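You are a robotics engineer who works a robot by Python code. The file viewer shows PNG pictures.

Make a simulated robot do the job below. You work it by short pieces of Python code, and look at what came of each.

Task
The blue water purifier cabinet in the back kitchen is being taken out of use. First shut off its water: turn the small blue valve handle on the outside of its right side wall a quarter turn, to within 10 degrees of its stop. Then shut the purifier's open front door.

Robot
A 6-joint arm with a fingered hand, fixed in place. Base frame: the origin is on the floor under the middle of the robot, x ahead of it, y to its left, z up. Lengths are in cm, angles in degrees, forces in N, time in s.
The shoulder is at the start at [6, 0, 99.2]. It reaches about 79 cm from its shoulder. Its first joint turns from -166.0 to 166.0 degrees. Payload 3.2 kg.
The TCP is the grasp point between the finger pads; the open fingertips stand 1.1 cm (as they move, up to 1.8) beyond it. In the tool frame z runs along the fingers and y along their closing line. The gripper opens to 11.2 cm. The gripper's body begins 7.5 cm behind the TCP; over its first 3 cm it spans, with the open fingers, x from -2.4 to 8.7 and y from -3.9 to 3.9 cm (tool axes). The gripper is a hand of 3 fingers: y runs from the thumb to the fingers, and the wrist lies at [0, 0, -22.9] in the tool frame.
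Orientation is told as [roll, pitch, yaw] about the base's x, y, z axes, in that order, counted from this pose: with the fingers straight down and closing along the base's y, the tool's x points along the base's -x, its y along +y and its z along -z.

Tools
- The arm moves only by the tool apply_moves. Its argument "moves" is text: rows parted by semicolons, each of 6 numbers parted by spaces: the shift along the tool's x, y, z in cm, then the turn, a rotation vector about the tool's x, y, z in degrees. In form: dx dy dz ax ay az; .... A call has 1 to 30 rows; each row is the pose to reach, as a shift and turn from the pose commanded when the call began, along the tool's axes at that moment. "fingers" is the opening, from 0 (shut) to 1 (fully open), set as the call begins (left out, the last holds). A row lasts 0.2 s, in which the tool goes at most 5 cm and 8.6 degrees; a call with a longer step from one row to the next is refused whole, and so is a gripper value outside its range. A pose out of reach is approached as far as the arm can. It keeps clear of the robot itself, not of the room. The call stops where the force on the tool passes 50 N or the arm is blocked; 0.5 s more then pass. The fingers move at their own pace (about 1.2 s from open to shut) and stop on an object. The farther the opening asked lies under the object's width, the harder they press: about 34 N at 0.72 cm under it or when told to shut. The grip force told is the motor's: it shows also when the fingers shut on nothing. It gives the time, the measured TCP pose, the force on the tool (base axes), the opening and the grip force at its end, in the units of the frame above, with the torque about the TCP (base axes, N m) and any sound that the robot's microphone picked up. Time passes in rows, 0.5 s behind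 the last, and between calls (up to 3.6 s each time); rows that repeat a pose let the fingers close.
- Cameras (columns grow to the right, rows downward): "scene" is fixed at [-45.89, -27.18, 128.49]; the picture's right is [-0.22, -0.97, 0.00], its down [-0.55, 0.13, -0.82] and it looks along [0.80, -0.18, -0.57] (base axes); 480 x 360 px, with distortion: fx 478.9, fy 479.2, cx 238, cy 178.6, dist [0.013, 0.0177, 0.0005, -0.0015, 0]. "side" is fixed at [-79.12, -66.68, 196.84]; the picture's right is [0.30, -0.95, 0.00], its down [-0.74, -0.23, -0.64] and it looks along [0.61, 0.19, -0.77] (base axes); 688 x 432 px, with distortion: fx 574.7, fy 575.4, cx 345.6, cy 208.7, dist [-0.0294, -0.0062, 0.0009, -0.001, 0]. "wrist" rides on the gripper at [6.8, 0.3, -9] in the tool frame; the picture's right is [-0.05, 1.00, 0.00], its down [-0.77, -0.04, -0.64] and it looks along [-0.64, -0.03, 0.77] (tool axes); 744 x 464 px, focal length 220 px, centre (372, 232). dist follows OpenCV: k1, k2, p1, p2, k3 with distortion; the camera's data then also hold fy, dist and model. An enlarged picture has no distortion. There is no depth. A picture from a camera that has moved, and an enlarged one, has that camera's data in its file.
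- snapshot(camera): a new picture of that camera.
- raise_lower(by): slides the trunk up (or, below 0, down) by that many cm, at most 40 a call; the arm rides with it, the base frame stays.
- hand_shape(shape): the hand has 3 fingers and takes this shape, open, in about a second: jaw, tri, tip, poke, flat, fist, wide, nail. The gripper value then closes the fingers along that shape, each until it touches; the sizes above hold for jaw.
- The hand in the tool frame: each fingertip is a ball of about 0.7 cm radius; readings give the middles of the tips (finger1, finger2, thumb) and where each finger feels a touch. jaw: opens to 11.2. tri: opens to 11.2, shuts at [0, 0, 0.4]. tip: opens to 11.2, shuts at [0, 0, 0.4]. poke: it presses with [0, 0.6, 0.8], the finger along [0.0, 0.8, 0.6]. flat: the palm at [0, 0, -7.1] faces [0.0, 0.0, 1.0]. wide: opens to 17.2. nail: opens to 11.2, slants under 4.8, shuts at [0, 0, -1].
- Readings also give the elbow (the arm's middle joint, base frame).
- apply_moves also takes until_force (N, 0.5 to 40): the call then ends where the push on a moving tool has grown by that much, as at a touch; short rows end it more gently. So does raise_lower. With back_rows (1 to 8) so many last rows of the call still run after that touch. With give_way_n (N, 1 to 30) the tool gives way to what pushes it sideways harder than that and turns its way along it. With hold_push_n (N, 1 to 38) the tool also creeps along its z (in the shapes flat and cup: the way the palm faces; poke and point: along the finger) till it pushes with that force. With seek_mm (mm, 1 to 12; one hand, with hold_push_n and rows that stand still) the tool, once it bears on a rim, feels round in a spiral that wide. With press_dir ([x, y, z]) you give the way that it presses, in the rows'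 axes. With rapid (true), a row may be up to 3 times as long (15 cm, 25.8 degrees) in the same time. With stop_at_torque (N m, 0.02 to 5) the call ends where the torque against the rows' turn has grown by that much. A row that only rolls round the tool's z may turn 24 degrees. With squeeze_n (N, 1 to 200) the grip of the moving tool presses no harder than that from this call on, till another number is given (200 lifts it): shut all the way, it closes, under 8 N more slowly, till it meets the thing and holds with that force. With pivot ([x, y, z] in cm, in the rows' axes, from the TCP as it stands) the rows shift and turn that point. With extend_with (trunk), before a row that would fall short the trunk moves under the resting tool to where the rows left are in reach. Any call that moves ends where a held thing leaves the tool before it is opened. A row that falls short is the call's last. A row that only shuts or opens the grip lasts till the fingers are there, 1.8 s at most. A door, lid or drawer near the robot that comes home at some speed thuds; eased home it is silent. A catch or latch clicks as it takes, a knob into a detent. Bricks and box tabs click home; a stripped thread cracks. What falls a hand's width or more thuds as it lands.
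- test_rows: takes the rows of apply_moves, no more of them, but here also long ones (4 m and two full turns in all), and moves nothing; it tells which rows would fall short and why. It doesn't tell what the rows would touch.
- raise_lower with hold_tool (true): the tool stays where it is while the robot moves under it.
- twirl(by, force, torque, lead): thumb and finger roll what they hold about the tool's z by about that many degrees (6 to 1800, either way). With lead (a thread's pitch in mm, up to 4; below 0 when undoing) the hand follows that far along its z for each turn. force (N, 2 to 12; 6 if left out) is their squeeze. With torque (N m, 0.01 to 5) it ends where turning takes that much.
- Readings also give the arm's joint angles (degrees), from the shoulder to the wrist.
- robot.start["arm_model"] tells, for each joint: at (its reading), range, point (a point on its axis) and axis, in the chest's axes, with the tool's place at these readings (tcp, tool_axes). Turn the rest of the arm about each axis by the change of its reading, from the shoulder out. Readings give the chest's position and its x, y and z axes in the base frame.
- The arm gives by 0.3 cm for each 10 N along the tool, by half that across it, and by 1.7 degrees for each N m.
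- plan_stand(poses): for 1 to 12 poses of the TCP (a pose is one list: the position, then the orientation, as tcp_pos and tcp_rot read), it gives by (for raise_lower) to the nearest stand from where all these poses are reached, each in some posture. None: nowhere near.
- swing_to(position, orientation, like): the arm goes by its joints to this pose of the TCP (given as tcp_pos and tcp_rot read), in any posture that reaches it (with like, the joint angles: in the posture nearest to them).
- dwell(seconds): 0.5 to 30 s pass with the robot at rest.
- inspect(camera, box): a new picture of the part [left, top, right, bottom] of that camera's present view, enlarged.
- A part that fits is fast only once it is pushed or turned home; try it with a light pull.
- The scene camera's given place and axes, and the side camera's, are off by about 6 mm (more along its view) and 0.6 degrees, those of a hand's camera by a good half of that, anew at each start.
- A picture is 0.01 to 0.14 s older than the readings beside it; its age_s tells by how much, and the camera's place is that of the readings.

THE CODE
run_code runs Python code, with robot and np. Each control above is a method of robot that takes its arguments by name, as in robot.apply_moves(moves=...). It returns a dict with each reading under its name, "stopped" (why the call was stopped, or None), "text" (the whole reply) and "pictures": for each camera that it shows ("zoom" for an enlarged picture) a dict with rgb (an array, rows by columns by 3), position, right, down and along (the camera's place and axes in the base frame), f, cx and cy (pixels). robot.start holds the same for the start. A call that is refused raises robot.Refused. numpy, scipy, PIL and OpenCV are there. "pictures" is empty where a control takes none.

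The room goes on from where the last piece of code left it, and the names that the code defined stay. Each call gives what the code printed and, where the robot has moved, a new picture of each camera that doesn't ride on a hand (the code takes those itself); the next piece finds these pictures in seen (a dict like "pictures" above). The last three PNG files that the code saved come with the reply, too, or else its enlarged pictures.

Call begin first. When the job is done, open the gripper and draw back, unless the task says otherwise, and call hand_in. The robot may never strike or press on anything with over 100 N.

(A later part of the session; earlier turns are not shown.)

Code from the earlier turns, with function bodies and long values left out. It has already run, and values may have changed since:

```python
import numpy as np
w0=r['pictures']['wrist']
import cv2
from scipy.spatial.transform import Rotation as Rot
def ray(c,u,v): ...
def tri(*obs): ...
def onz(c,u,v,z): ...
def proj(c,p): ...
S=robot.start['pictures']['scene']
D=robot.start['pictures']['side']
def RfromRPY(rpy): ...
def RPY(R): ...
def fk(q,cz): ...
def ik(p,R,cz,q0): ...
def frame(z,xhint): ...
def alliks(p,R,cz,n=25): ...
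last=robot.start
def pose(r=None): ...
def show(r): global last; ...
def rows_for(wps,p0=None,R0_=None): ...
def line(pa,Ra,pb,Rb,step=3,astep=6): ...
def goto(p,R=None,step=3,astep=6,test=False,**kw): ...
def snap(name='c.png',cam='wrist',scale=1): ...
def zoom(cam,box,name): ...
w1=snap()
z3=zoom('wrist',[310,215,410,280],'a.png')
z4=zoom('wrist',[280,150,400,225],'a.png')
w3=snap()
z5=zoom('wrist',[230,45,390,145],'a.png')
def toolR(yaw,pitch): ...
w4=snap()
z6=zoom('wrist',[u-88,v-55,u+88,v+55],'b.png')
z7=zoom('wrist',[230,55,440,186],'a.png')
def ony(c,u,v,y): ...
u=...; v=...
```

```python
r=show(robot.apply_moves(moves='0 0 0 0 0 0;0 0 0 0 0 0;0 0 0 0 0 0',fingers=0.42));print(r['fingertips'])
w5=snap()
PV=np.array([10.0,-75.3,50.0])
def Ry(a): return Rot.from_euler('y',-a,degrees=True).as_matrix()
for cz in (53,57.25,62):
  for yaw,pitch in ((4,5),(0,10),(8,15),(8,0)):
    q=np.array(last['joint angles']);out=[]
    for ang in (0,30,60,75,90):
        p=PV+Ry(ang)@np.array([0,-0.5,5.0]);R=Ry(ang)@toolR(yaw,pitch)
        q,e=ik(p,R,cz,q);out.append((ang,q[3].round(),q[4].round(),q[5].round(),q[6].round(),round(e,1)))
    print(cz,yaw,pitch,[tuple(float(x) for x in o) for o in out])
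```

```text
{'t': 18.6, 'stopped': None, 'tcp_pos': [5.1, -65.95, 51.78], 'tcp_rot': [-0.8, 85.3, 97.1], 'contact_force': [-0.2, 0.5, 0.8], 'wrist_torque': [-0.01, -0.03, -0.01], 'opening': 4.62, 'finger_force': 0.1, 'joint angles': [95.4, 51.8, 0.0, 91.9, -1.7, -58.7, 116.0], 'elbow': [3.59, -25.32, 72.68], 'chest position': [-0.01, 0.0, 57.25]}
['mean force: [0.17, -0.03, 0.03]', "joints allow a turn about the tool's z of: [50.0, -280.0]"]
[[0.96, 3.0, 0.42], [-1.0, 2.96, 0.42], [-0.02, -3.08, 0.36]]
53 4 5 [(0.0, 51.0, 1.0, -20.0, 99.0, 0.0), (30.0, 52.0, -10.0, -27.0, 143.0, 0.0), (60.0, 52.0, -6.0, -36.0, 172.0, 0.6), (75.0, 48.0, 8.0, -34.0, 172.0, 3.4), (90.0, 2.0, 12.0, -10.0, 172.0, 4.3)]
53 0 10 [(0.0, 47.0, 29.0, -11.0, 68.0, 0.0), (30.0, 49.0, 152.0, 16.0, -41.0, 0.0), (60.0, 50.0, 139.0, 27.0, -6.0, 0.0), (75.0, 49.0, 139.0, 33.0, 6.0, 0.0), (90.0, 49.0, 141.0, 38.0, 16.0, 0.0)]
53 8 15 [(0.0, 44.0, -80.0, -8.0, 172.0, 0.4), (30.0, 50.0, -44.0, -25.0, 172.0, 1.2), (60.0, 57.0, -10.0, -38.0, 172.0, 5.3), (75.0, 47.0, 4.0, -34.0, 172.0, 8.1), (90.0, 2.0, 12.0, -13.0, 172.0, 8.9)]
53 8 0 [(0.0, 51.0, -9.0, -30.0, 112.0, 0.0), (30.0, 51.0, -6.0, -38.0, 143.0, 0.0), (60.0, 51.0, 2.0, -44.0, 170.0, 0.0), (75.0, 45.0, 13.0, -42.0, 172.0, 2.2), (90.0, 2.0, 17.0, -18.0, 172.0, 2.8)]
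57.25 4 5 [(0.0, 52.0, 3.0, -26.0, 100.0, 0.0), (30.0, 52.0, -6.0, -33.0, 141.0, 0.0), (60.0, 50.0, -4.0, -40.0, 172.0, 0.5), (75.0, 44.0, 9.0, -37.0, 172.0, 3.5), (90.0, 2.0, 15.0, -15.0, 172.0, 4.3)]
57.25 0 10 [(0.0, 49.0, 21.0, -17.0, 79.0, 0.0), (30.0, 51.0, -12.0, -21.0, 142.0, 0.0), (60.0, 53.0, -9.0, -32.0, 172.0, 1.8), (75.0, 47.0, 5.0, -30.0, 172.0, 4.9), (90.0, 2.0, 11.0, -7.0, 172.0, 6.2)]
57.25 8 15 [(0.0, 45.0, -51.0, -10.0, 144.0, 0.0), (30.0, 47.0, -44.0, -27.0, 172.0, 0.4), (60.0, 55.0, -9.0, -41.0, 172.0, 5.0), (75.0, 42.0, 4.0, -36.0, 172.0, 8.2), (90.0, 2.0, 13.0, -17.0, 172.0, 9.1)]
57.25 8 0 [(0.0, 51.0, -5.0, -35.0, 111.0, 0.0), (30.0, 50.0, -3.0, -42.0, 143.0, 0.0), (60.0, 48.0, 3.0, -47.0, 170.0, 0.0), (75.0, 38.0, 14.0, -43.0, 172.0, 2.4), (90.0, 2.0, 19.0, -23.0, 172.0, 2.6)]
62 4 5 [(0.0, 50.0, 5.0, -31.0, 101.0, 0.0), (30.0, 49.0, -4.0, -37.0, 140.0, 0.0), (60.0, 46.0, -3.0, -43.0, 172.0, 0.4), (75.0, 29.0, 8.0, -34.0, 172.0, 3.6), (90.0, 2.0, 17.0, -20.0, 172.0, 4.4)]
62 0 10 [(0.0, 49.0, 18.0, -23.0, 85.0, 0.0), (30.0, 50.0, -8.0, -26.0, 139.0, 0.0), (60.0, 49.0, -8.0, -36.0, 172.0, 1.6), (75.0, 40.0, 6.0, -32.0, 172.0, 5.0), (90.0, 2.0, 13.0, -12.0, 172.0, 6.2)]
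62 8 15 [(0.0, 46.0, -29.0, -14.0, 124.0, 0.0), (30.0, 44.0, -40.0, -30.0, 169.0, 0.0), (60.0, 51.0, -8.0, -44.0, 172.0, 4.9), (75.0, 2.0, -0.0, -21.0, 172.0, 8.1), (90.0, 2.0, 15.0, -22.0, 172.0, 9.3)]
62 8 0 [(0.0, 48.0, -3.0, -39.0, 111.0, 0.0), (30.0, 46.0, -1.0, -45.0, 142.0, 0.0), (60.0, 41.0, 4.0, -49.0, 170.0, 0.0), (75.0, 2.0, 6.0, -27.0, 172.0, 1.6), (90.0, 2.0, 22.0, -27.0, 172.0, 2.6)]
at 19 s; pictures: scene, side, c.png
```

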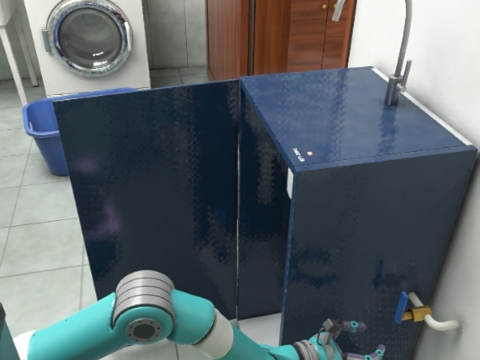

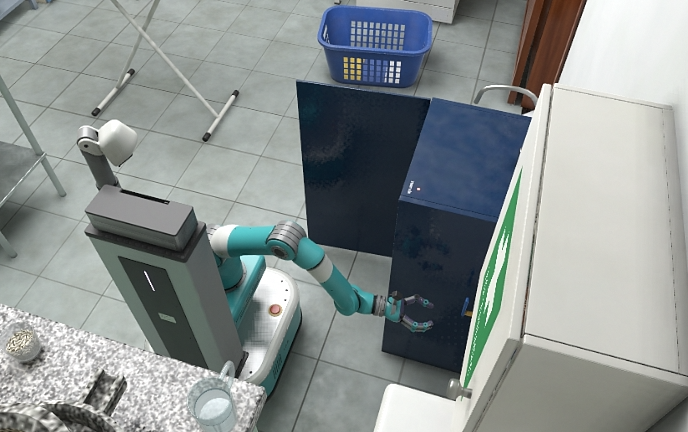

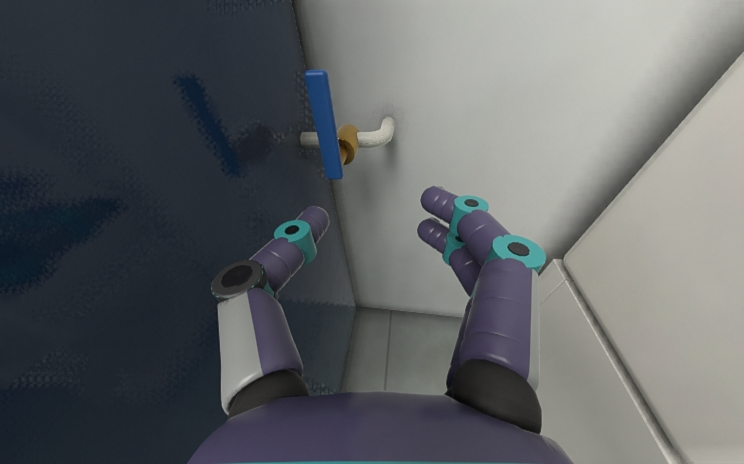

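```python
r=show(robot.apply_moves(moves='0 0 0 0 0 0;0 0 0 0 0 0;0 0 0 0 0 0',fingers=0.72));print(r['fingertips'])
TH=np.array(r['fingertips'][2])
def vpose(ang,gap=0.0,y=-76.2,rad=5.7):
    th=PV+Ry(ang)@np.array([1.4+gap,0,rad]);th[1]=y
    R=toolR(5,0)@Rot.from_euler('z',ang*55/90,degrees=True).as_matrix()
    return th-R@TH,R
q=np.array(last['joint angles'])
for ang in (0,15,30,45,60,75,90,100):
    p,R=vpose(ang);q,e=ik(p,R,57.25,q);print(ang,p,q,round(e,2))
p,R=vpose(0,gap=0.7,y=-72.5)
goto(p,R,step=1.5,until_force=8)
w6=snap()
z8=zoom('wrist',[170,110,410,260],'a.png')
z9=zoom('scene',[340,250,460,340],'b.png')
```

```text
{'t': 20.0, 'stopped': None, 'tcp_pos': [5.1, -65.95, 51.78], 'tcp_rot': [-0.8, 85.3, 97.1], 'contact_force': [0.0, -0.1, -0.4], 'wrist_torque': [0.0, 0.03, -0.02], 'opening': 7.95, 'finger_force': 0.2, 'joint angles': [95.4, 51.8, 0.0, 91.9, -1.7, -58.7, 116.0], 'elbow': [3.59, -25.32, 72.68], 'chest position': [-0.01, 0.0, 57.25]}
['mean force: [0.15, -0.24, 0.13]', "joints allow a turn about the tool's z of: [50.0, -280.0]"]
[[0.96, 4.62, 0.45], [-1.05, 4.73, 0.38], [-0.01, -4.82, 0.39]]
0 [  6.56 -76.23  55.71] [ 91.52  68.58   0.    49.24  -5.32 -33.06 110.58] 0.0
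15 [  5.1  -76.23  55.11] [ 93.09  69.45   0.    48.74  -8.07 -33.9  122.54] 0.0
30 [  3.77 -76.21  54.13] [ 94.51  70.89   0.    47.9  -10.22 -35.02 134.03] 0.0
45 [  2.66 -76.18  52.8 ] [ 95.69  72.85   0.    46.71 -11.64 -36.28 144.92] 0.0
60 [  1.87 -76.15  51.19] [ 96.53  75.26   0.    45.18 -12.29 -37.55 155.1 ] 0.0
75 [  1.47 -76.1   49.38] [ 96.97  78.03   0.    43.32 -12.2  -38.7  164.59] 0.0
90 [  1.5  -76.05  47.46] [ 96.67  80.66   0.    42.05  -9.89 -39.97 172.  ] 0.27
100 [  1.78 -76.02  46.17] [ 95.2   81.93   0.    42.23  -3.47 -40.55 172.  ] 1.4
{'t': 23.7, 'stopped': None, 'tcp_pos': [7.32, -72.48, 56.07], 'tcp_rot': [-51.6, 89.8, 43.8], 'contact_force': [0.5, 0.0, 0.1], 'wrist_torque': [0.01, -0.03, -0.01], 'opening': 7.95, 'finger_force': 0.1, 'joint angles': [91.0, 59.1, 0.0, 68.9, 1.1, -44.6, 109.9], 'elbow': [5.5, -27.2, 69.62], 'chest position': [-0.01, 0.0, 57.25]}
["joints allow a turn about the tool's z of: [60.0, -280.0]"]
at 24 s; pictures: scene, side, c.png, a.png, b.png
```

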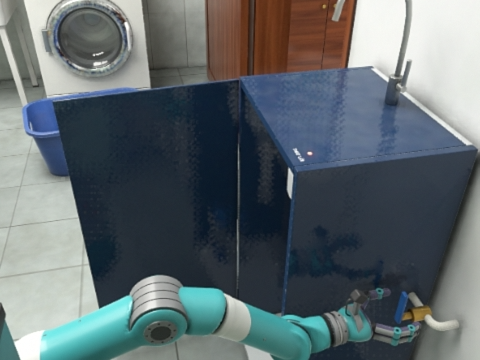

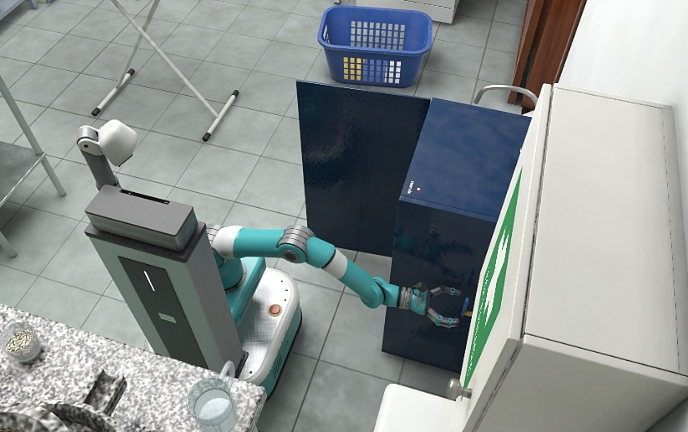

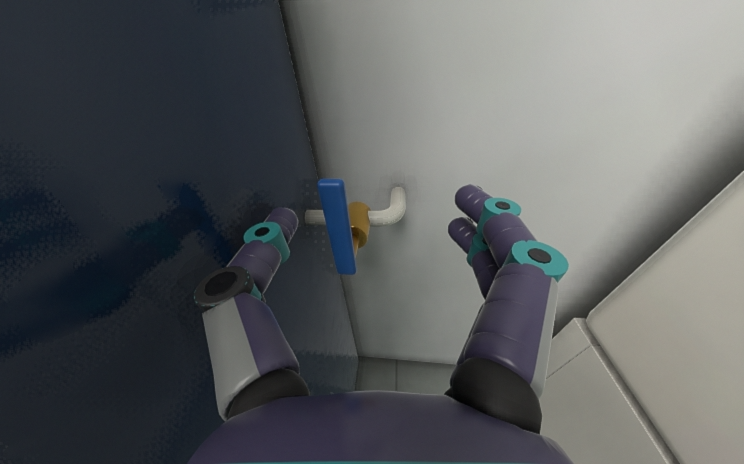

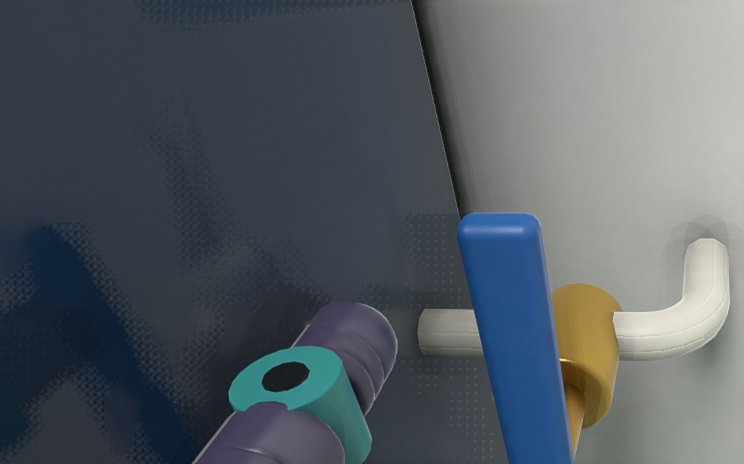

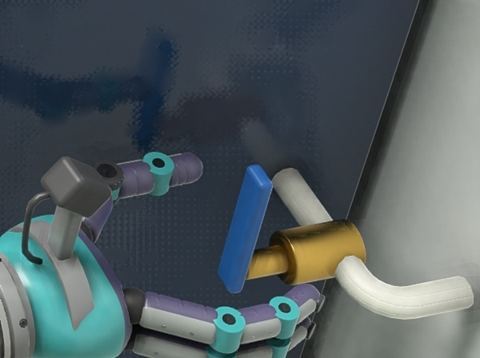

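```python
p,R=pose();print('thumb',p+R@TH,proj(z8,p+R@TH))
print('top front mid',tri((z4,251,233),(z5,187,95),(z7,301,68),(z8,499,228)))
print('top',tri((z7,301,68),(z8,499,228)))
print('pipe in wall',tri((z4,166,214),(z5,156,248),(z6,258,228),(z8,422,332)))
def vpose(ang,gap=0.0,y=-76.2,rad=5.6):
    th=PV+Ry(ang)@np.array([1.4+gap,0,rad]);th[1]=y
    R=toolR(5,0)@Rot.from_euler('z',ang*45/90,degrees=True).as_matrix()
    return th-R@TH,R
p,R=vpose(0,gap=0.5)
goto(p,R,step=0.6,until_force=5)
w7=snap()
z10=zoom('wrist',[170,150,410,300],'a.png')
z11=zoom('scene',[340,250,460,340],'b.png')
```

```text
thumb [ 12.16 -72.41  56.07] [342.85 347.95]
top front mid (array([  9.87, -74.85,  56.96]), array([0.1 , 0.1 , 0.07, 0.1 ]))
top (array([  9.98, -75.11,  56.92]), array([0.05, 0.05]))
pipe in wall (array([ 14.98, -80.83,  50.23]), array([0.23, 0.04, 0.18, 0.08]))
{'t': 25.7, 'stopped': None, 'tcp_pos': [6.98, -76.35, 55.52], 'tcp_rot': [-56.5, 89.8, 38.4], 'contact_force': [-0.1, -0.3, -0.7], 'wrist_torque': [0.05, 0.0, -0.05], 'opening': 7.95, 'finger_force': 0.0, 'joint angles': [91.2, 69.0, 0.0, 48.7, -4.7, -32.7, 110.0], 'elbow': [5.43, -29.03, 64.66], 'chest position': [-0.01, 0.0, 57.25]}
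["joints allow a turn about the tool's z of: [60.0, -280.0]"]
at 26 s; pictures: scene, side, c.png, a.png, b.png
```

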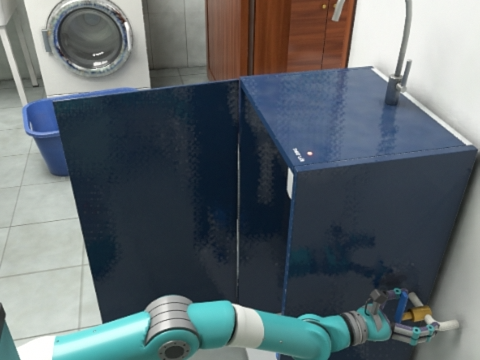

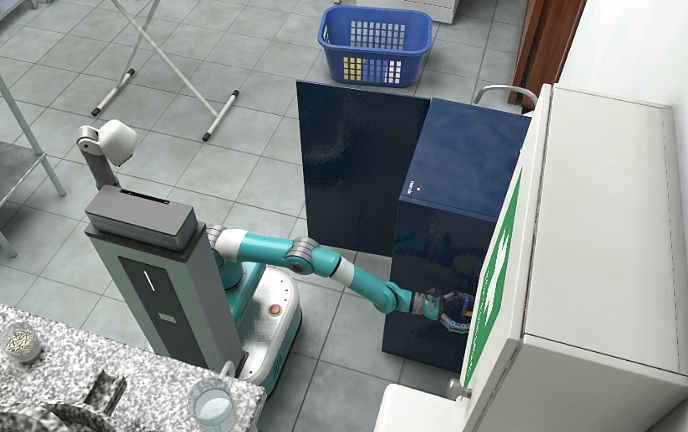

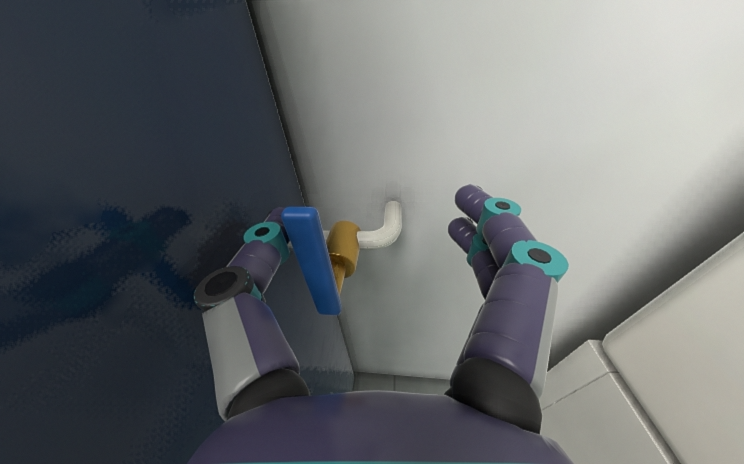

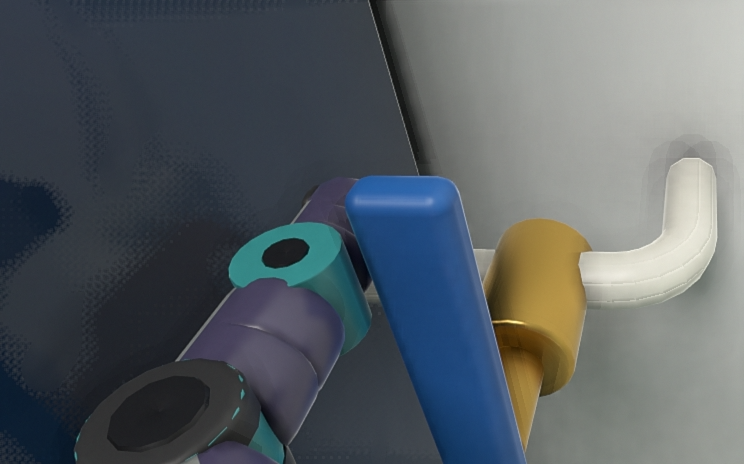

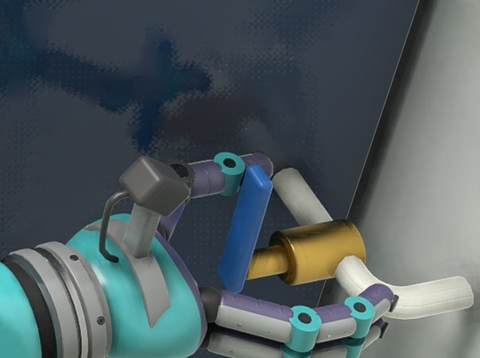

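```python
w=[vpose(0,gap=0.2)]+[vpose(a) for a in np.arange(0,25.1,2.5)]
r=show(robot.apply_moves(moves=rows_for(w),until_force=20));print(r['text'])
w8=snap()
z11=zoom('scene',[340,250,460,340],'b.png')
```

```text
{'t': 28.6, 'stopped': None, 'tcp_pos': [4.27, -76.22, 54.61], 'tcp_rot': [-90.9, 77.9, 4.1], 'contact_force': [1.2, -1.1, 0.2], 'wrist_torque': [0.0, 0.02, -0.02], 'opening': 7.99, 'finger_force': 0.1, 'joint angles': [94.0, 70.1, 0.0, 48.5, -9.0, -34.8, 126.7], 'elbow': [3.95, -28.81, 64.15], 'chest position': [-0.01, 0.0, 57.25]}
['touch: [-, -, [-0.2, -4.22, -0.32]]', "joints allow a turn about the tool's z of: [40.0, -300.0]"]
t: 28.6
tcp_pos: [4.27, -76.22, 54.61]
tcp_rot: [-90.9, 77.9, 4.1]
contact_force: [1.2, -1.1, 0.2]
wrist_torque: [0.0, 0.02, -0.02]
opening: 7.99
finger_force: 0.1
shape: jaw
fingertips: [[0.96, 4.62, 0.45], [-1.05, 4.73, 0.38], [0.02, -4.84, 0.31]]
touch: [-, -, [-0.2, -4.22, -0.32]]
joint angles: [94.0, 70.1, 0.0, 48.5, -9.0, -34.8, 126.7]
elbow: [3.95, -28.81, 64.15]
joints allow a turn about the tool's z of: [40.0, -300.0]
trunk travel left (down, up): [-5.5, 53.5]
chest position: [-0.01, 0.0, 57.25]
chest axes: [[1.0, -0.0001, 0.0], [0.0001, 1.0, 0.0001], [0.0, -0.0001, 1.0]]
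at 29 s; pictures: scene, side, c.png, b.png
```

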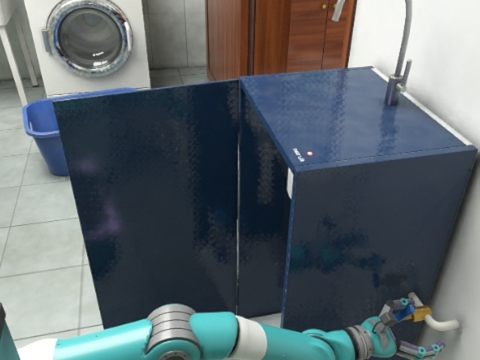

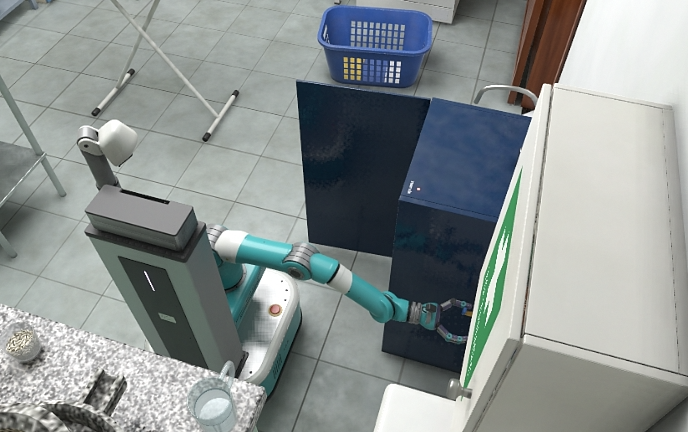

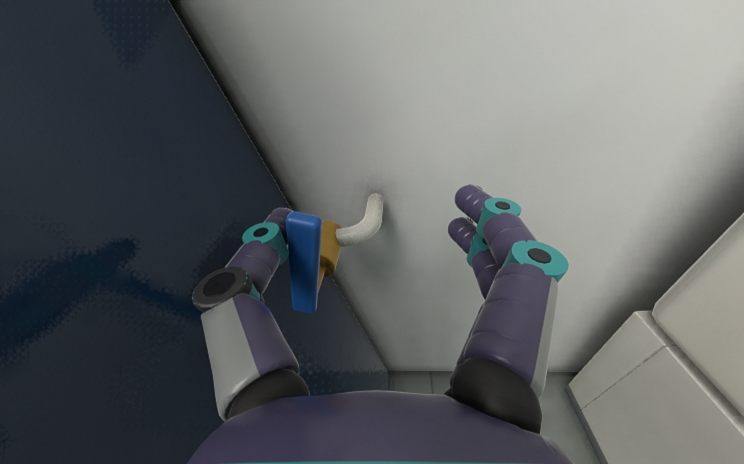

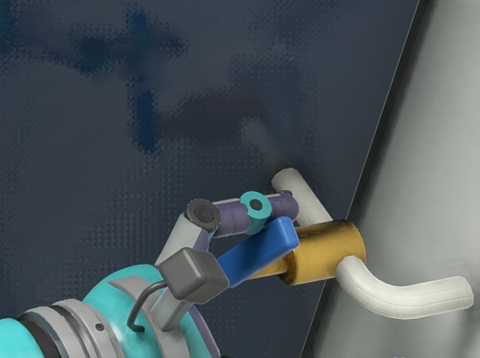

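```python
w=[vpose(a) for a in np.arange(27.5,80.1,2.5)]
m=rows_for(w);print(robot.test_rows(moves=m)['text'])
r=show(robot.apply_moves(moves=m,until_force=12))
w9=snap()
z12=zoom('scene',[340,270,460,360],'b.png')
```

```text
every row is in reach
fingertips at the last pose, as now bent (base frame): [[-3.3, -76.9, 46.9], [-2.1, -76.8, 45.4], [4.5, -76.1, 52.2]]
{'t': 33.5, 'stopped': None, 'tcp_pos': [0.91, -76.09, 49.13], 'tcp_rot': [-89.7, 49.8, 4.9], 'contact_force': [-0.1, -1.1, 1.6], 'wrist_torque': [0.02, -0.06, -0.04], 'opening': 7.97, 'finger_force': 0.0, 'joint angles': [97.5, 78.0, 0.0, 43.4, -12.7, -38.8, 159.4], 'elbow': [2.03, -29.28, 59.75], 'chest position': [-0.01, 0.01, 57.25]}
['touch: [-, -, [-0.43, -4.33, -0.2]]', "joints allow a turn about the tool's z of: [10.0, -330.0]"]
at 34 s; pictures: scene, side, c.png, b.png
```

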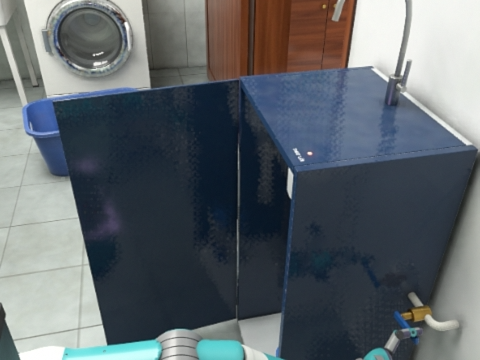

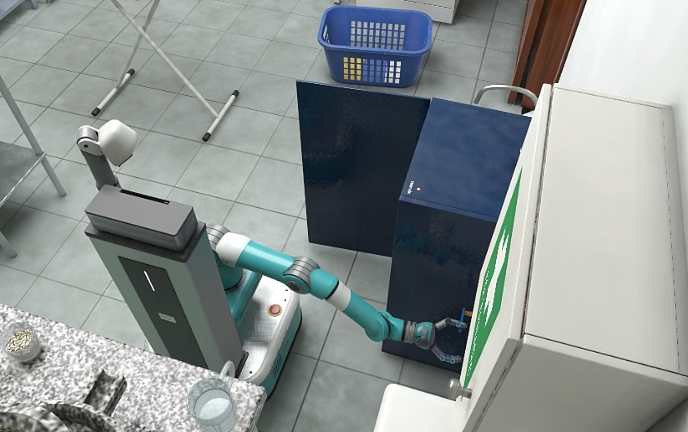

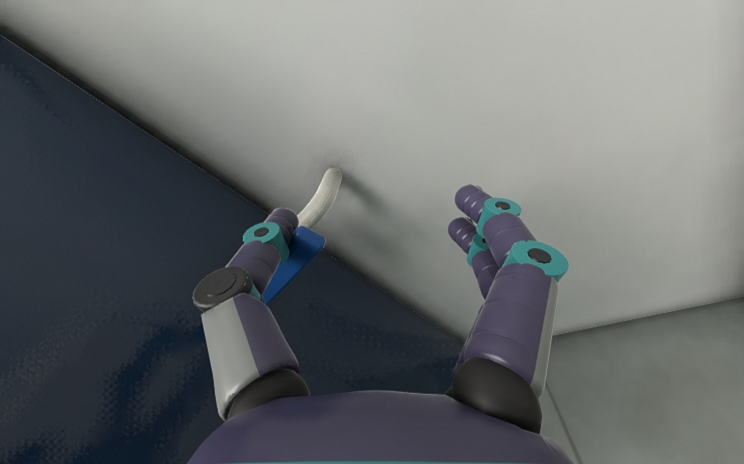

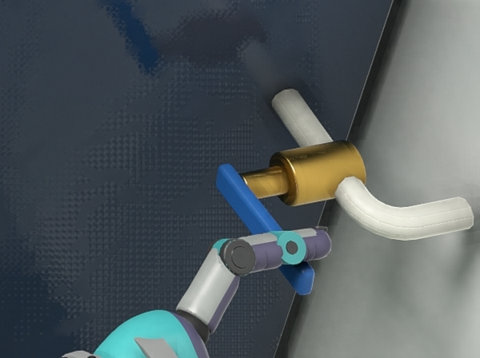

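```python
p,R=pose()
goto(p+np.array([0,0,-2.7]),R,step=0.12,until_force=6)
p,R=pose();th=p+R@TH;print(th)
w10=snap()
z12=zoom('scene',[340,270,460,360],'b.png')
```

```text
{'t': 36.7, 'stopped': "stopped in row 13: the force on the tool changed by as much as was asked; the commanded pose now lies on the row's line, as far along as the tool got", 'tcp_pos': [0.86, -76.1, 48.17], 'tcp_rot': [-90.0, 49.3, 4.8], 'contact_force': [-1.5, -0.3, 5.3], 'wrist_torque': [0.02, -0.18, 0.01], 'opening': 7.98, 'finger_force': 0.0, 'joint angles': [97.5, 80.3, 0.0, 41.0, -12.9, -38.7, 160.0], 'elbow': [2.16, -29.62, 58.71], 'chest position': [-0.02, 0.03, 57.25]}
['touch: [-, -, [-0.42, -4.47, -0.23]]', "joints allow a turn about the tool's z of: [10.0, -330.0]", "stopped in row 13: the force on the tool changed by as much as was asked; the commanded pose now lies on the row's line, as far along as the tool got"]
[  4.54 -76.18  51.31]
at 37 s; pictures: scene, side, c.png, b.png
```

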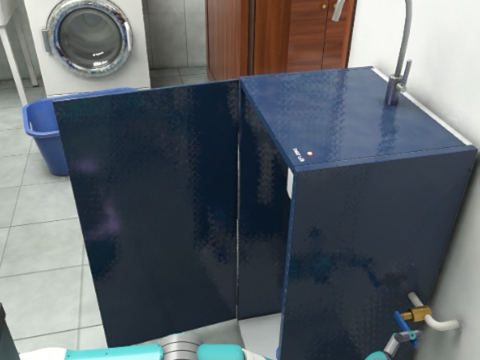

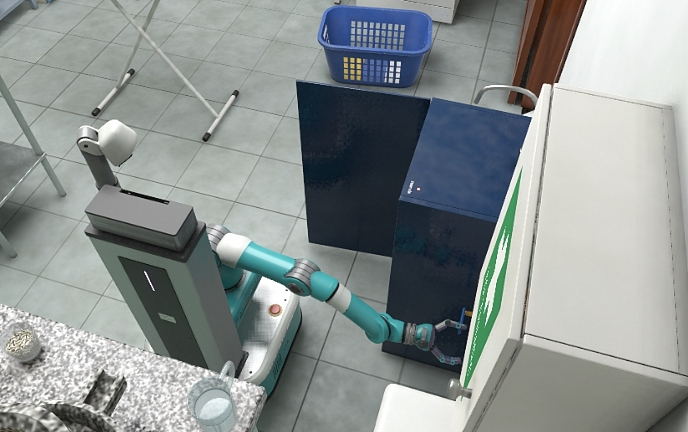

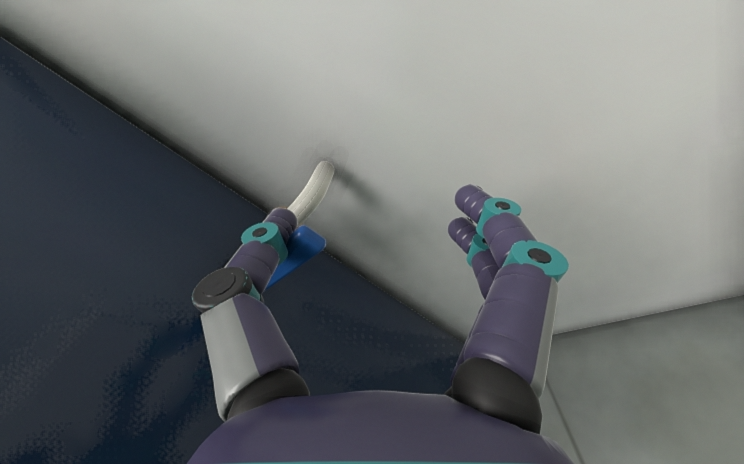

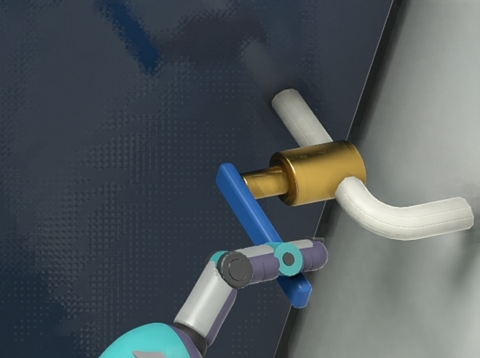

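```python
p,R=pose()
goto(p+np.array([0,0,1.2]),R,step=0.4)
p,R=pose()
goto(p+np.array([-0.3,6,0]),R,step=1,until_force=6)
goto([3,-66,52],toolR(5,5),step=2,astep=5)
w11=snap()
u,v=proj(w11,[7,-75,50]);z13=zoom('wrist',[u-88,v-55,u+88,v+55],'a.png')
z14=zoom('scene',[340,270,460,360],'b.png')
def blue_axis(c,y=-75.0):
    im=c['rgb'].astype(int);m=((im[...,2]>im[...,0]+55)&(im[...,2]>90)).astype(np.uint8)
    n,lab,st,_=cv2.connectedComponentsWithStats(m);k=1+np.argmax(st[1:,4]);vv,uu=np.nonzero(lab==k)
    P=np.array([ony(c,a,b,y) for a,b in zip(uu[::7],vv[::7])])[:,[0,2]]
    e=np.linalg.svd(P-P.mean(0),full_matrices=False)[2][0]
    if e[1]-e[0]<0:e=-e
    return np.degrees(np.arctan2(-e[0],e[1])),P.min(0),P.max(0)
print('before',blue_axis(z7));print('now',blue_axis(z13))
```

```text
{'t': 37.8, 'stopped': None, 'tcp_pos': [0.94, -76.11, 49.21], 'tcp_rot': [-89.9, 49.7, 4.9], 'contact_force': [0.5, 0.1, -0.5], 'wrist_torque': [-0.01, 0.03, 0.02], 'opening': 7.93, 'finger_force': 0.0, 'joint angles': [97.5, 78.4, 0.0, 42.6, -13.0, -38.4, 159.6], 'elbow': [2.23, -29.37, 59.7], 'chest position': [-0.01, 0.01, 57.25]}
["joints allow a turn about the tool's z of: [10.0, -330.0]"]
{'t': 40.6, 'stopped': None, 'tcp_pos': [0.48, -70.08, 49.17], 'tcp_rot': [-89.9, 49.7, 4.9], 'contact_force': [-0.3, -0.6, -0.4], 'wrist_torque': [0.01, 0.03, 0.01], 'opening': 7.93, 'finger_force': 0.0, 'joint angles': [98.9, 64.5, 0.0, 74.8, -1.9, -59.2, 157.6], 'elbow': [2.01, -27.61, 67.03], 'chest position': [-0.01, 0.01, 57.25]}
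["joints allow a turn about the tool's z of: [10.0, -330.0]"]
{'t': 42.7, 'stopped': None, 'tcp_pos': [3.2, -66.16, 52.08], 'tcp_rot': [2.1, 85.1, 97.1], 'contact_force': [-0.1, -0.2, -0.9], 'wrist_torque': [-0.02, 0.0, -0.02], 'opening': 7.93, 'finger_force': 0.1, 'joint angles': [96.4, 51.6, 0.0, 91.6, 0.2, -57.5, 114.2], 'elbow': [3.15, -25.18, 72.7], 'chest position': [-0.02, 0.01, 57.25]}
["joints allow a turn about the tool's z of: [50.0, -280.0]"]
before (np.float64(0.15519782905081803), array([ 9.16, 48.93]), array([10.8 , 57.14]))
now (np.float64(89.69626866647326), array([ 2.9 , 49.15]), array([11.11, 50.89]))
at 43 s; pictures: scene, side, c.png, a.png, b.png
```

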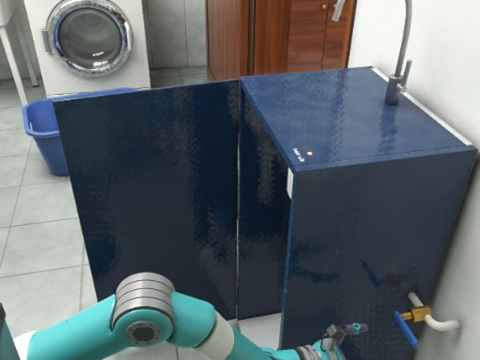

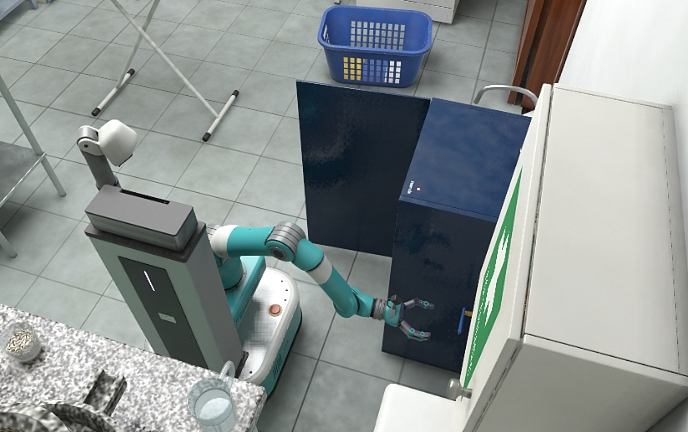

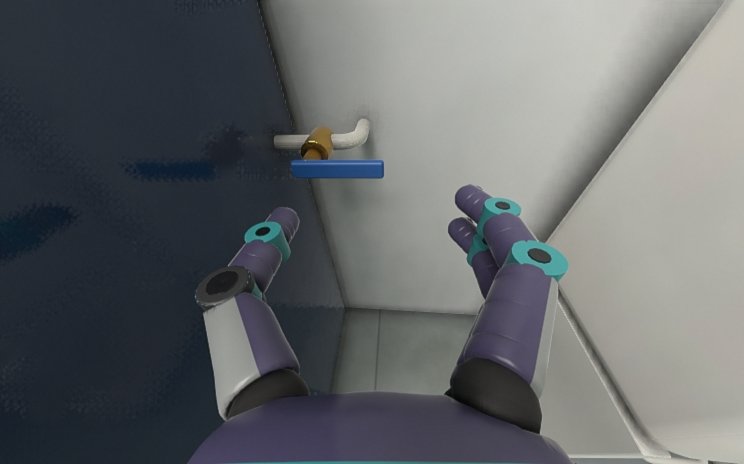

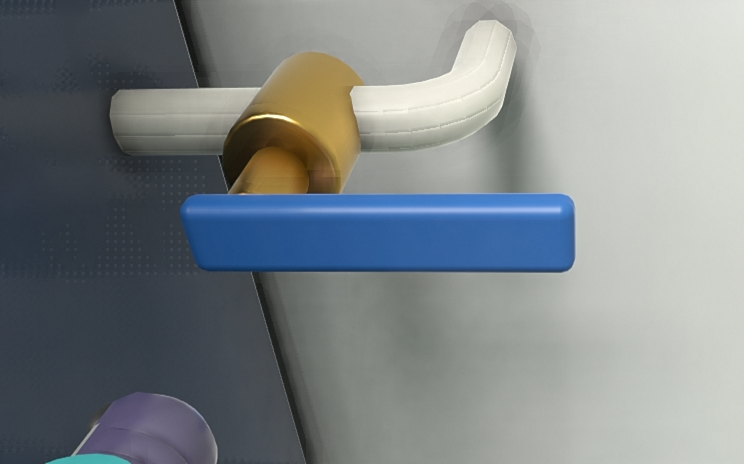

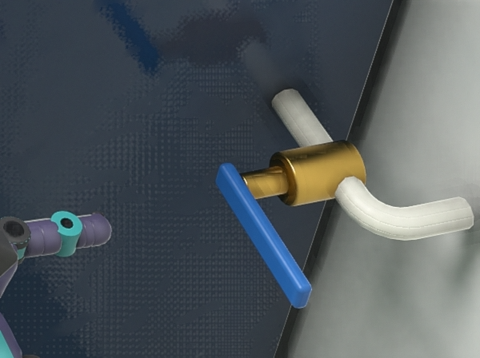

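```python
goto([1,-58,52],toolR(0,25),step=2,astep=4)
show(robot.raise_lower(by=24))
show(robot.raise_lower(by=22))
w12=snap()
for z in (25,30,35): print('base corner',onz(D,298,295,z),onz(D,285,275,z))
print('platform',tri((S,28,217),(D,247,167)),tri((S,38,240),(D,250,180)))
```

```text
{'t': 44.2, 'stopped': None, 'tcp_pos': [0.89, -57.91, 52.0], 'tcp_rot': [0.3, 64.8, 90.6], 'contact_force': [-0.1, 0.1, 0.0], 'wrist_torque': [-0.01, -0.04, 0.0], 'opening': 7.93, 'finger_force': 0.0, 'joint angles': [97.9, 32.7, 0.0, 109.6, -7.7, -32.2, 108.7], 'elbow': [3.37, -18.67, 80.3], 'chest position': [-0.01, 0.01, 57.25]}
["joints allow a turn about the tool's z of: [60.0, -280.0]"]
{'t': 47.7, 'stopped': None, 'tcp_pos': [0.9, -57.85, 76.02], 'tcp_rot': [0.3, 64.8, 90.6], 'contact_force': [-0.1, 0.3, 0.4], 'wrist_torque': [-0.03, 0.01, -0.02], 'opening': 7.93, 'finger_force': 0.1, 'joint angles': [97.9, 32.7, 0.0, 109.5, -7.8, -32.0, 108.7], 'elbow': [3.49, -18.85, 104.1], 'chest position': [0.09, -0.05, 81.19]}
{'t': 50.8, 'stopped': None, 'tcp_pos': [0.93, -57.87, 97.76], 'tcp_rot': [0.3, 64.8, 90.6], 'contact_force': [0.4, -0.3, 0.0], 'wrist_torque': [0.01, 0.01, -0.02], 'opening': 7.93, 'finger_force': 0.1, 'joint angles': [97.9, 32.5, 0.0, 109.3, -7.9, -31.6, 108.8], 'elbow': [3.26, -18.44, 126.07], 'chest position': [-0.0, -0.0, 102.93]}
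base corner [ 14.27 -20.45  25.  ] [ 20.56 -13.23  25.  ]
base corner [ 11.56 -21.79  30.  ] [ 17.66 -14.78  30.  ]
base corner [  8.84 -23.14  35.  ] [ 14.76 -16.34  35.  ]
platform (array([16.75, -8.71, 82.43]), array([0.2, 0.2])) (array([15.74, -9.44, 78.49]), array([0.14, 0.14]))
at 51 s; pictures: scene, side, c.png
```

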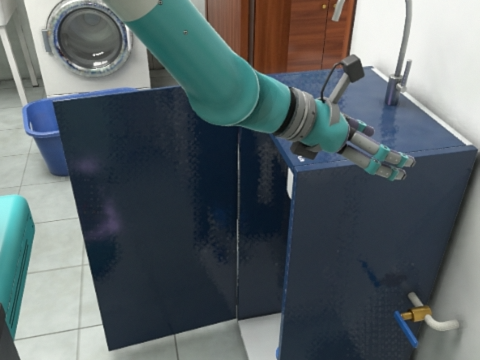

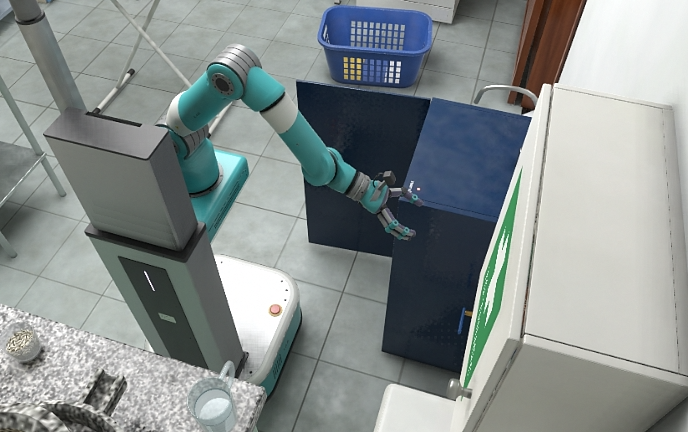

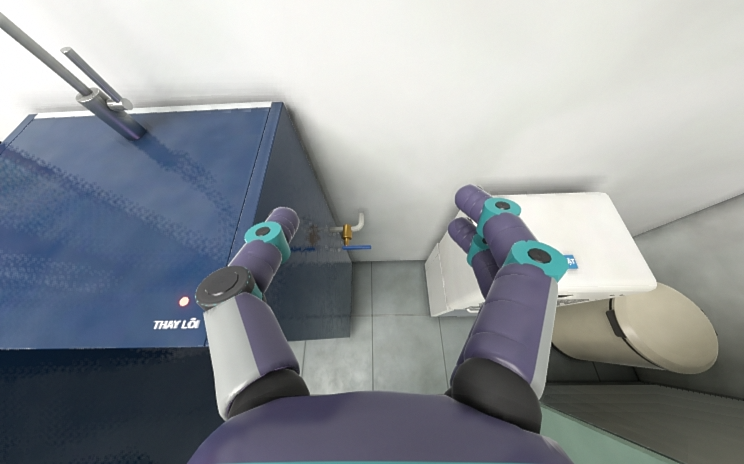

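```python
cz=last['chest position'][2]
Ra=RfromRPY([0,0,100]);pa=np.array([6,-40,95.])
q0=np.array(last['joint angles'])
q1,e=ik(pa,Ra,cz,[90,29,0,93,-18,68,45]);print(q1,e)
for s in np.linspace(0,1,6):
    p,R,P=fk(q0+(q1-q0)*s,cz);print(p,p+R@[8.7,0,-9],P[5])
show(robot.swing_to(position=list(pa),orientation=list(RPY(Ra)),like=list(q1)))
goto([35,-28,94],RfromRPY([0,0,150]),step=3,astep=5)
w13=snap('a.png')
goto([55,-18,91],RfromRPY([0,0,184]),test=True)
```

```text
[ 89.99  25.42   0.    95.03 -19.3   69.98  60.72] 1.3278390834416252e-14
[  0.86 -57.92  97.88] [  0.87 -53.48 109.58] [  0.83 -37.22 107.63]
[  0.66 -56.09  95.45] [  1.49 -54.38 107.83] [  1.78 -38.09 109.54]
[  1.04 -53.12  93.76] [  2.41 -54.27 106.15] [  2.78 -38.81 111.52]
[  2.04 -49.24  93.02] [  3.69 -53.19 104.79] [  3.83 -39.37 113.58]
[  3.69 -44.76  93.41] [  5.38 -51.22 104.  ] [  4.91 -39.77 115.71]
[  6. -40.  95.] [  7.51 -48.57 104.  ] [  6.01 -40.   117.88]
{'t': 53.2, 'stopped': None, 'tcp_pos': [5.98, -39.97, 95.04], 'tcp_rot': [0.0, -0.1, 100.2], 'contact_force': [0.6, 0.4, 0.4], 'wrist_torque': [0.01, -0.02, 0.01], 'opening': 7.94, 'finger_force': 0.0, 'joint angles': [90.0, 25.4, 0.0, 95.2, -19.4, 69.7, 60.7], 'elbow': [6.2, -15.66, 128.2], 'chest position': [-0.0, -0.01, 102.93]}
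{'t': 55.8, 'stopped': None, 'tcp_pos': [35.06, -28.08, 93.89], 'tcp_rot': [0.3, 0.1, 149.8], 'contact_force': [-0.4, -0.7, -0.5], 'wrist_torque': [0.0, 0.01, -0.02], 'opening': 7.94, 'finger_force': 0.1, 'joint angles': [43.9, 27.0, 0.0, 95.1, -19.0, 67.8, 57.9], 'elbow': [18.05, -11.55, 127.7], 'chest position': [-0.0, -0.01, 102.93]}
["joints allow a turn about the tool's z of: [110.0, -230.0]"]
every row is in reach
fingertips at the last pose, as now bent (base frame): [[56.3, -22.7, 90.7], [54.3, -22.8, 90.7], [54.7, -13.4, 90.7]]
at 56 s; pictures: scene, side, a.png
```

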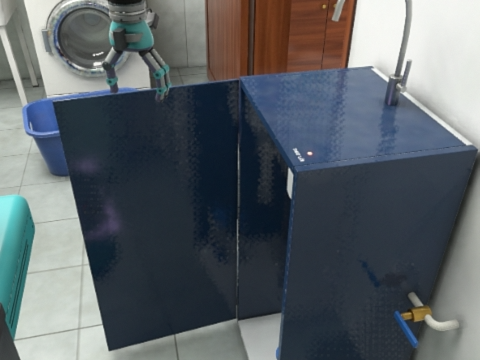

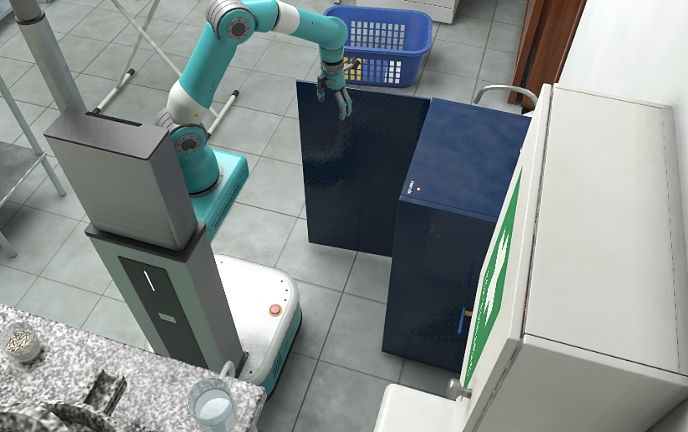

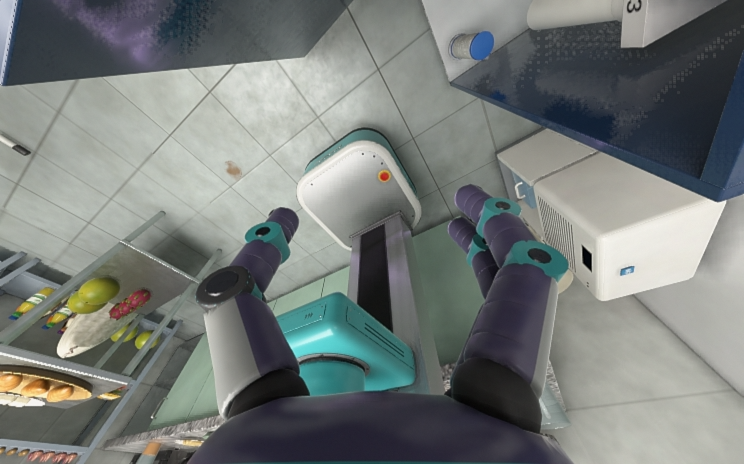

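```python
print('cartridge base',onz(w13,458,46,2),'floor edge',onz(w13,449,82,2),onz(w13,422,0,2))
goto([55,-18,91],RfromRPY([0,0,184]),step=2.5,astep=5,until_force=10)
w14=snap('a.png',scale=1.6)
```

```text
cartridge base [ 25.54 -58.57   2.  ] floor edge [ 17.17 -52.2    2.  ] [ 42.67 -52.62   2.  ]
{'t': 65.2, 'stopped': None, 'tcp_pos': [54.99, -17.85, 91.24], 'tcp_rot': [-0.3, -0.1, -176.3], 'contact_force': [-0.2, -0.4, -0.3], 'wrist_torque': [-0.01, -0.02, 0.01], 'opening': 7.94, 'finger_force': 0.0, 'joint angles': [20.2, 55.1, 0.0, 48.9, -26.7, 90.9, 39.1], 'elbow': [30.55, -9.26, 117.2], 'chest position': [0.01, 0.01, 102.93]}
["joints allow a turn about the tool's z of: [130.0, -210.0]"]
at 65 s; pictures: scene, side, a.png
```

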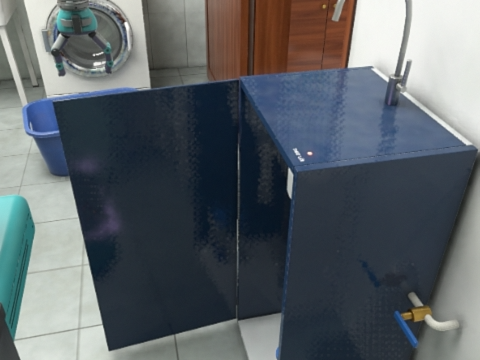

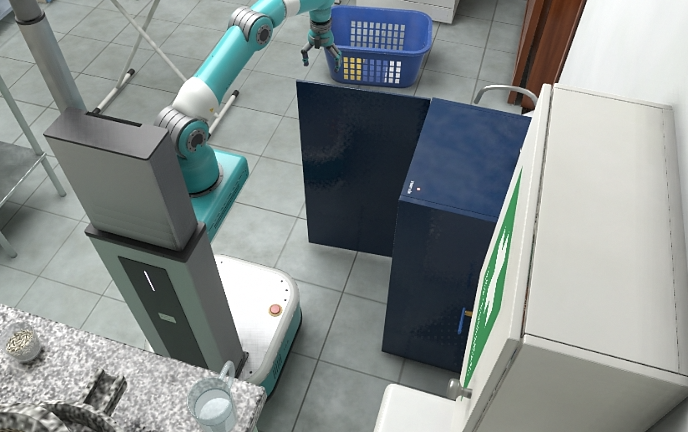

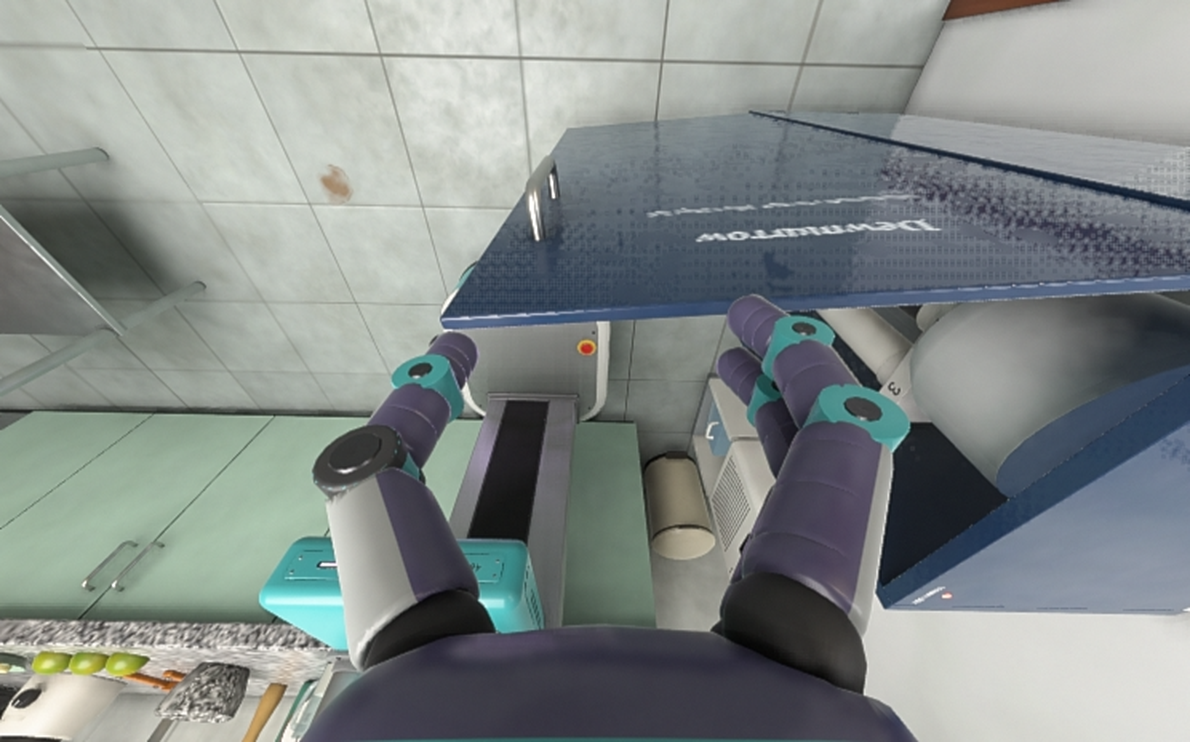

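```python
s=1.6
print('free top corner',tri((w14,442/s,327/s),(w13,1,85),(S,53,101),(D,297,81)))
print('free top corner wrist only',tri((w14,442/s,327/s),(w13,1,85)))
for z in (84.5,85,85.5):
    print(z,[onz(w14,u/s,v/s,z) for u,v in ((441,320),(442,327),(1189,278),(1189,287))],'cab corner',onz(w14,884/s,609/s,z),onz(w13,722,201,z))
print('bottom',onz(w14,567/s,128/s,1.8),onz(w14,748/s,113/s,1.8))
print('hinge top',tri((w0,49,362),(S,239,81),(D,430,99)),onz(w0,49,362,85),onz(w1,684,366,85))
za=zoom('wrist',[250,70,450,220],'a.png')
zb=zoom('scene',[200,55,320,145],'b.png')
zc=zoom('scene',[250,135,350,210],'c.png')
```

```text
free top corner (array([ 52.48, -10.2 ,  85.23]), array([0.2 , 0.21, 0.29, 0.24]))
free top corner wrist only (array([ 52.51, -10.49,  85.52]), array([0.04, 0.04]))
84.5 [array([52.25, -9.99, 84.5 ]), array([51.83, -9.93, 84.5 ]), array([ 55.29, -45.6 ,  84.5 ]), array([ 54.85, -46.09,  84.5 ])] cab corner [ 10.15 -55.9   84.5 ] [ 12.72 -54.57  84.5 ]
85 [array([ 52.56, -10.25,  85.  ]), array([ 52.15, -10.19,  85.  ]), array([ 55.5 , -44.71,  85.  ]), array([ 55.07, -45.19,  85.  ])] cab corner [ 11.81 -54.68  85.  ] [ 13.48 -53.95  85.  ]
85.5 [array([ 52.87, -10.5 ,  85.5 ]), array([ 52.47, -10.44,  85.5 ]), array([ 55.71, -43.82,  85.5 ]), array([ 55.3 , -44.28,  85.5 ])] cab corner [ 13.47 -53.46  85.5 ] [ 14.25 -53.33  85.5 ]
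bottom [ 53.39 -10.95   1.8 ] [ 56.95 -51.84   1.8 ]
hinge top (array([ 55.75, -50.92,  85.15]), array([0.37, 0.88, 0.61])) [ 56.91 -52.92  85.  ] [ 60.53 -52.71  85.  ]
at 65 s; pictures: a.png, b.png, c.png
```

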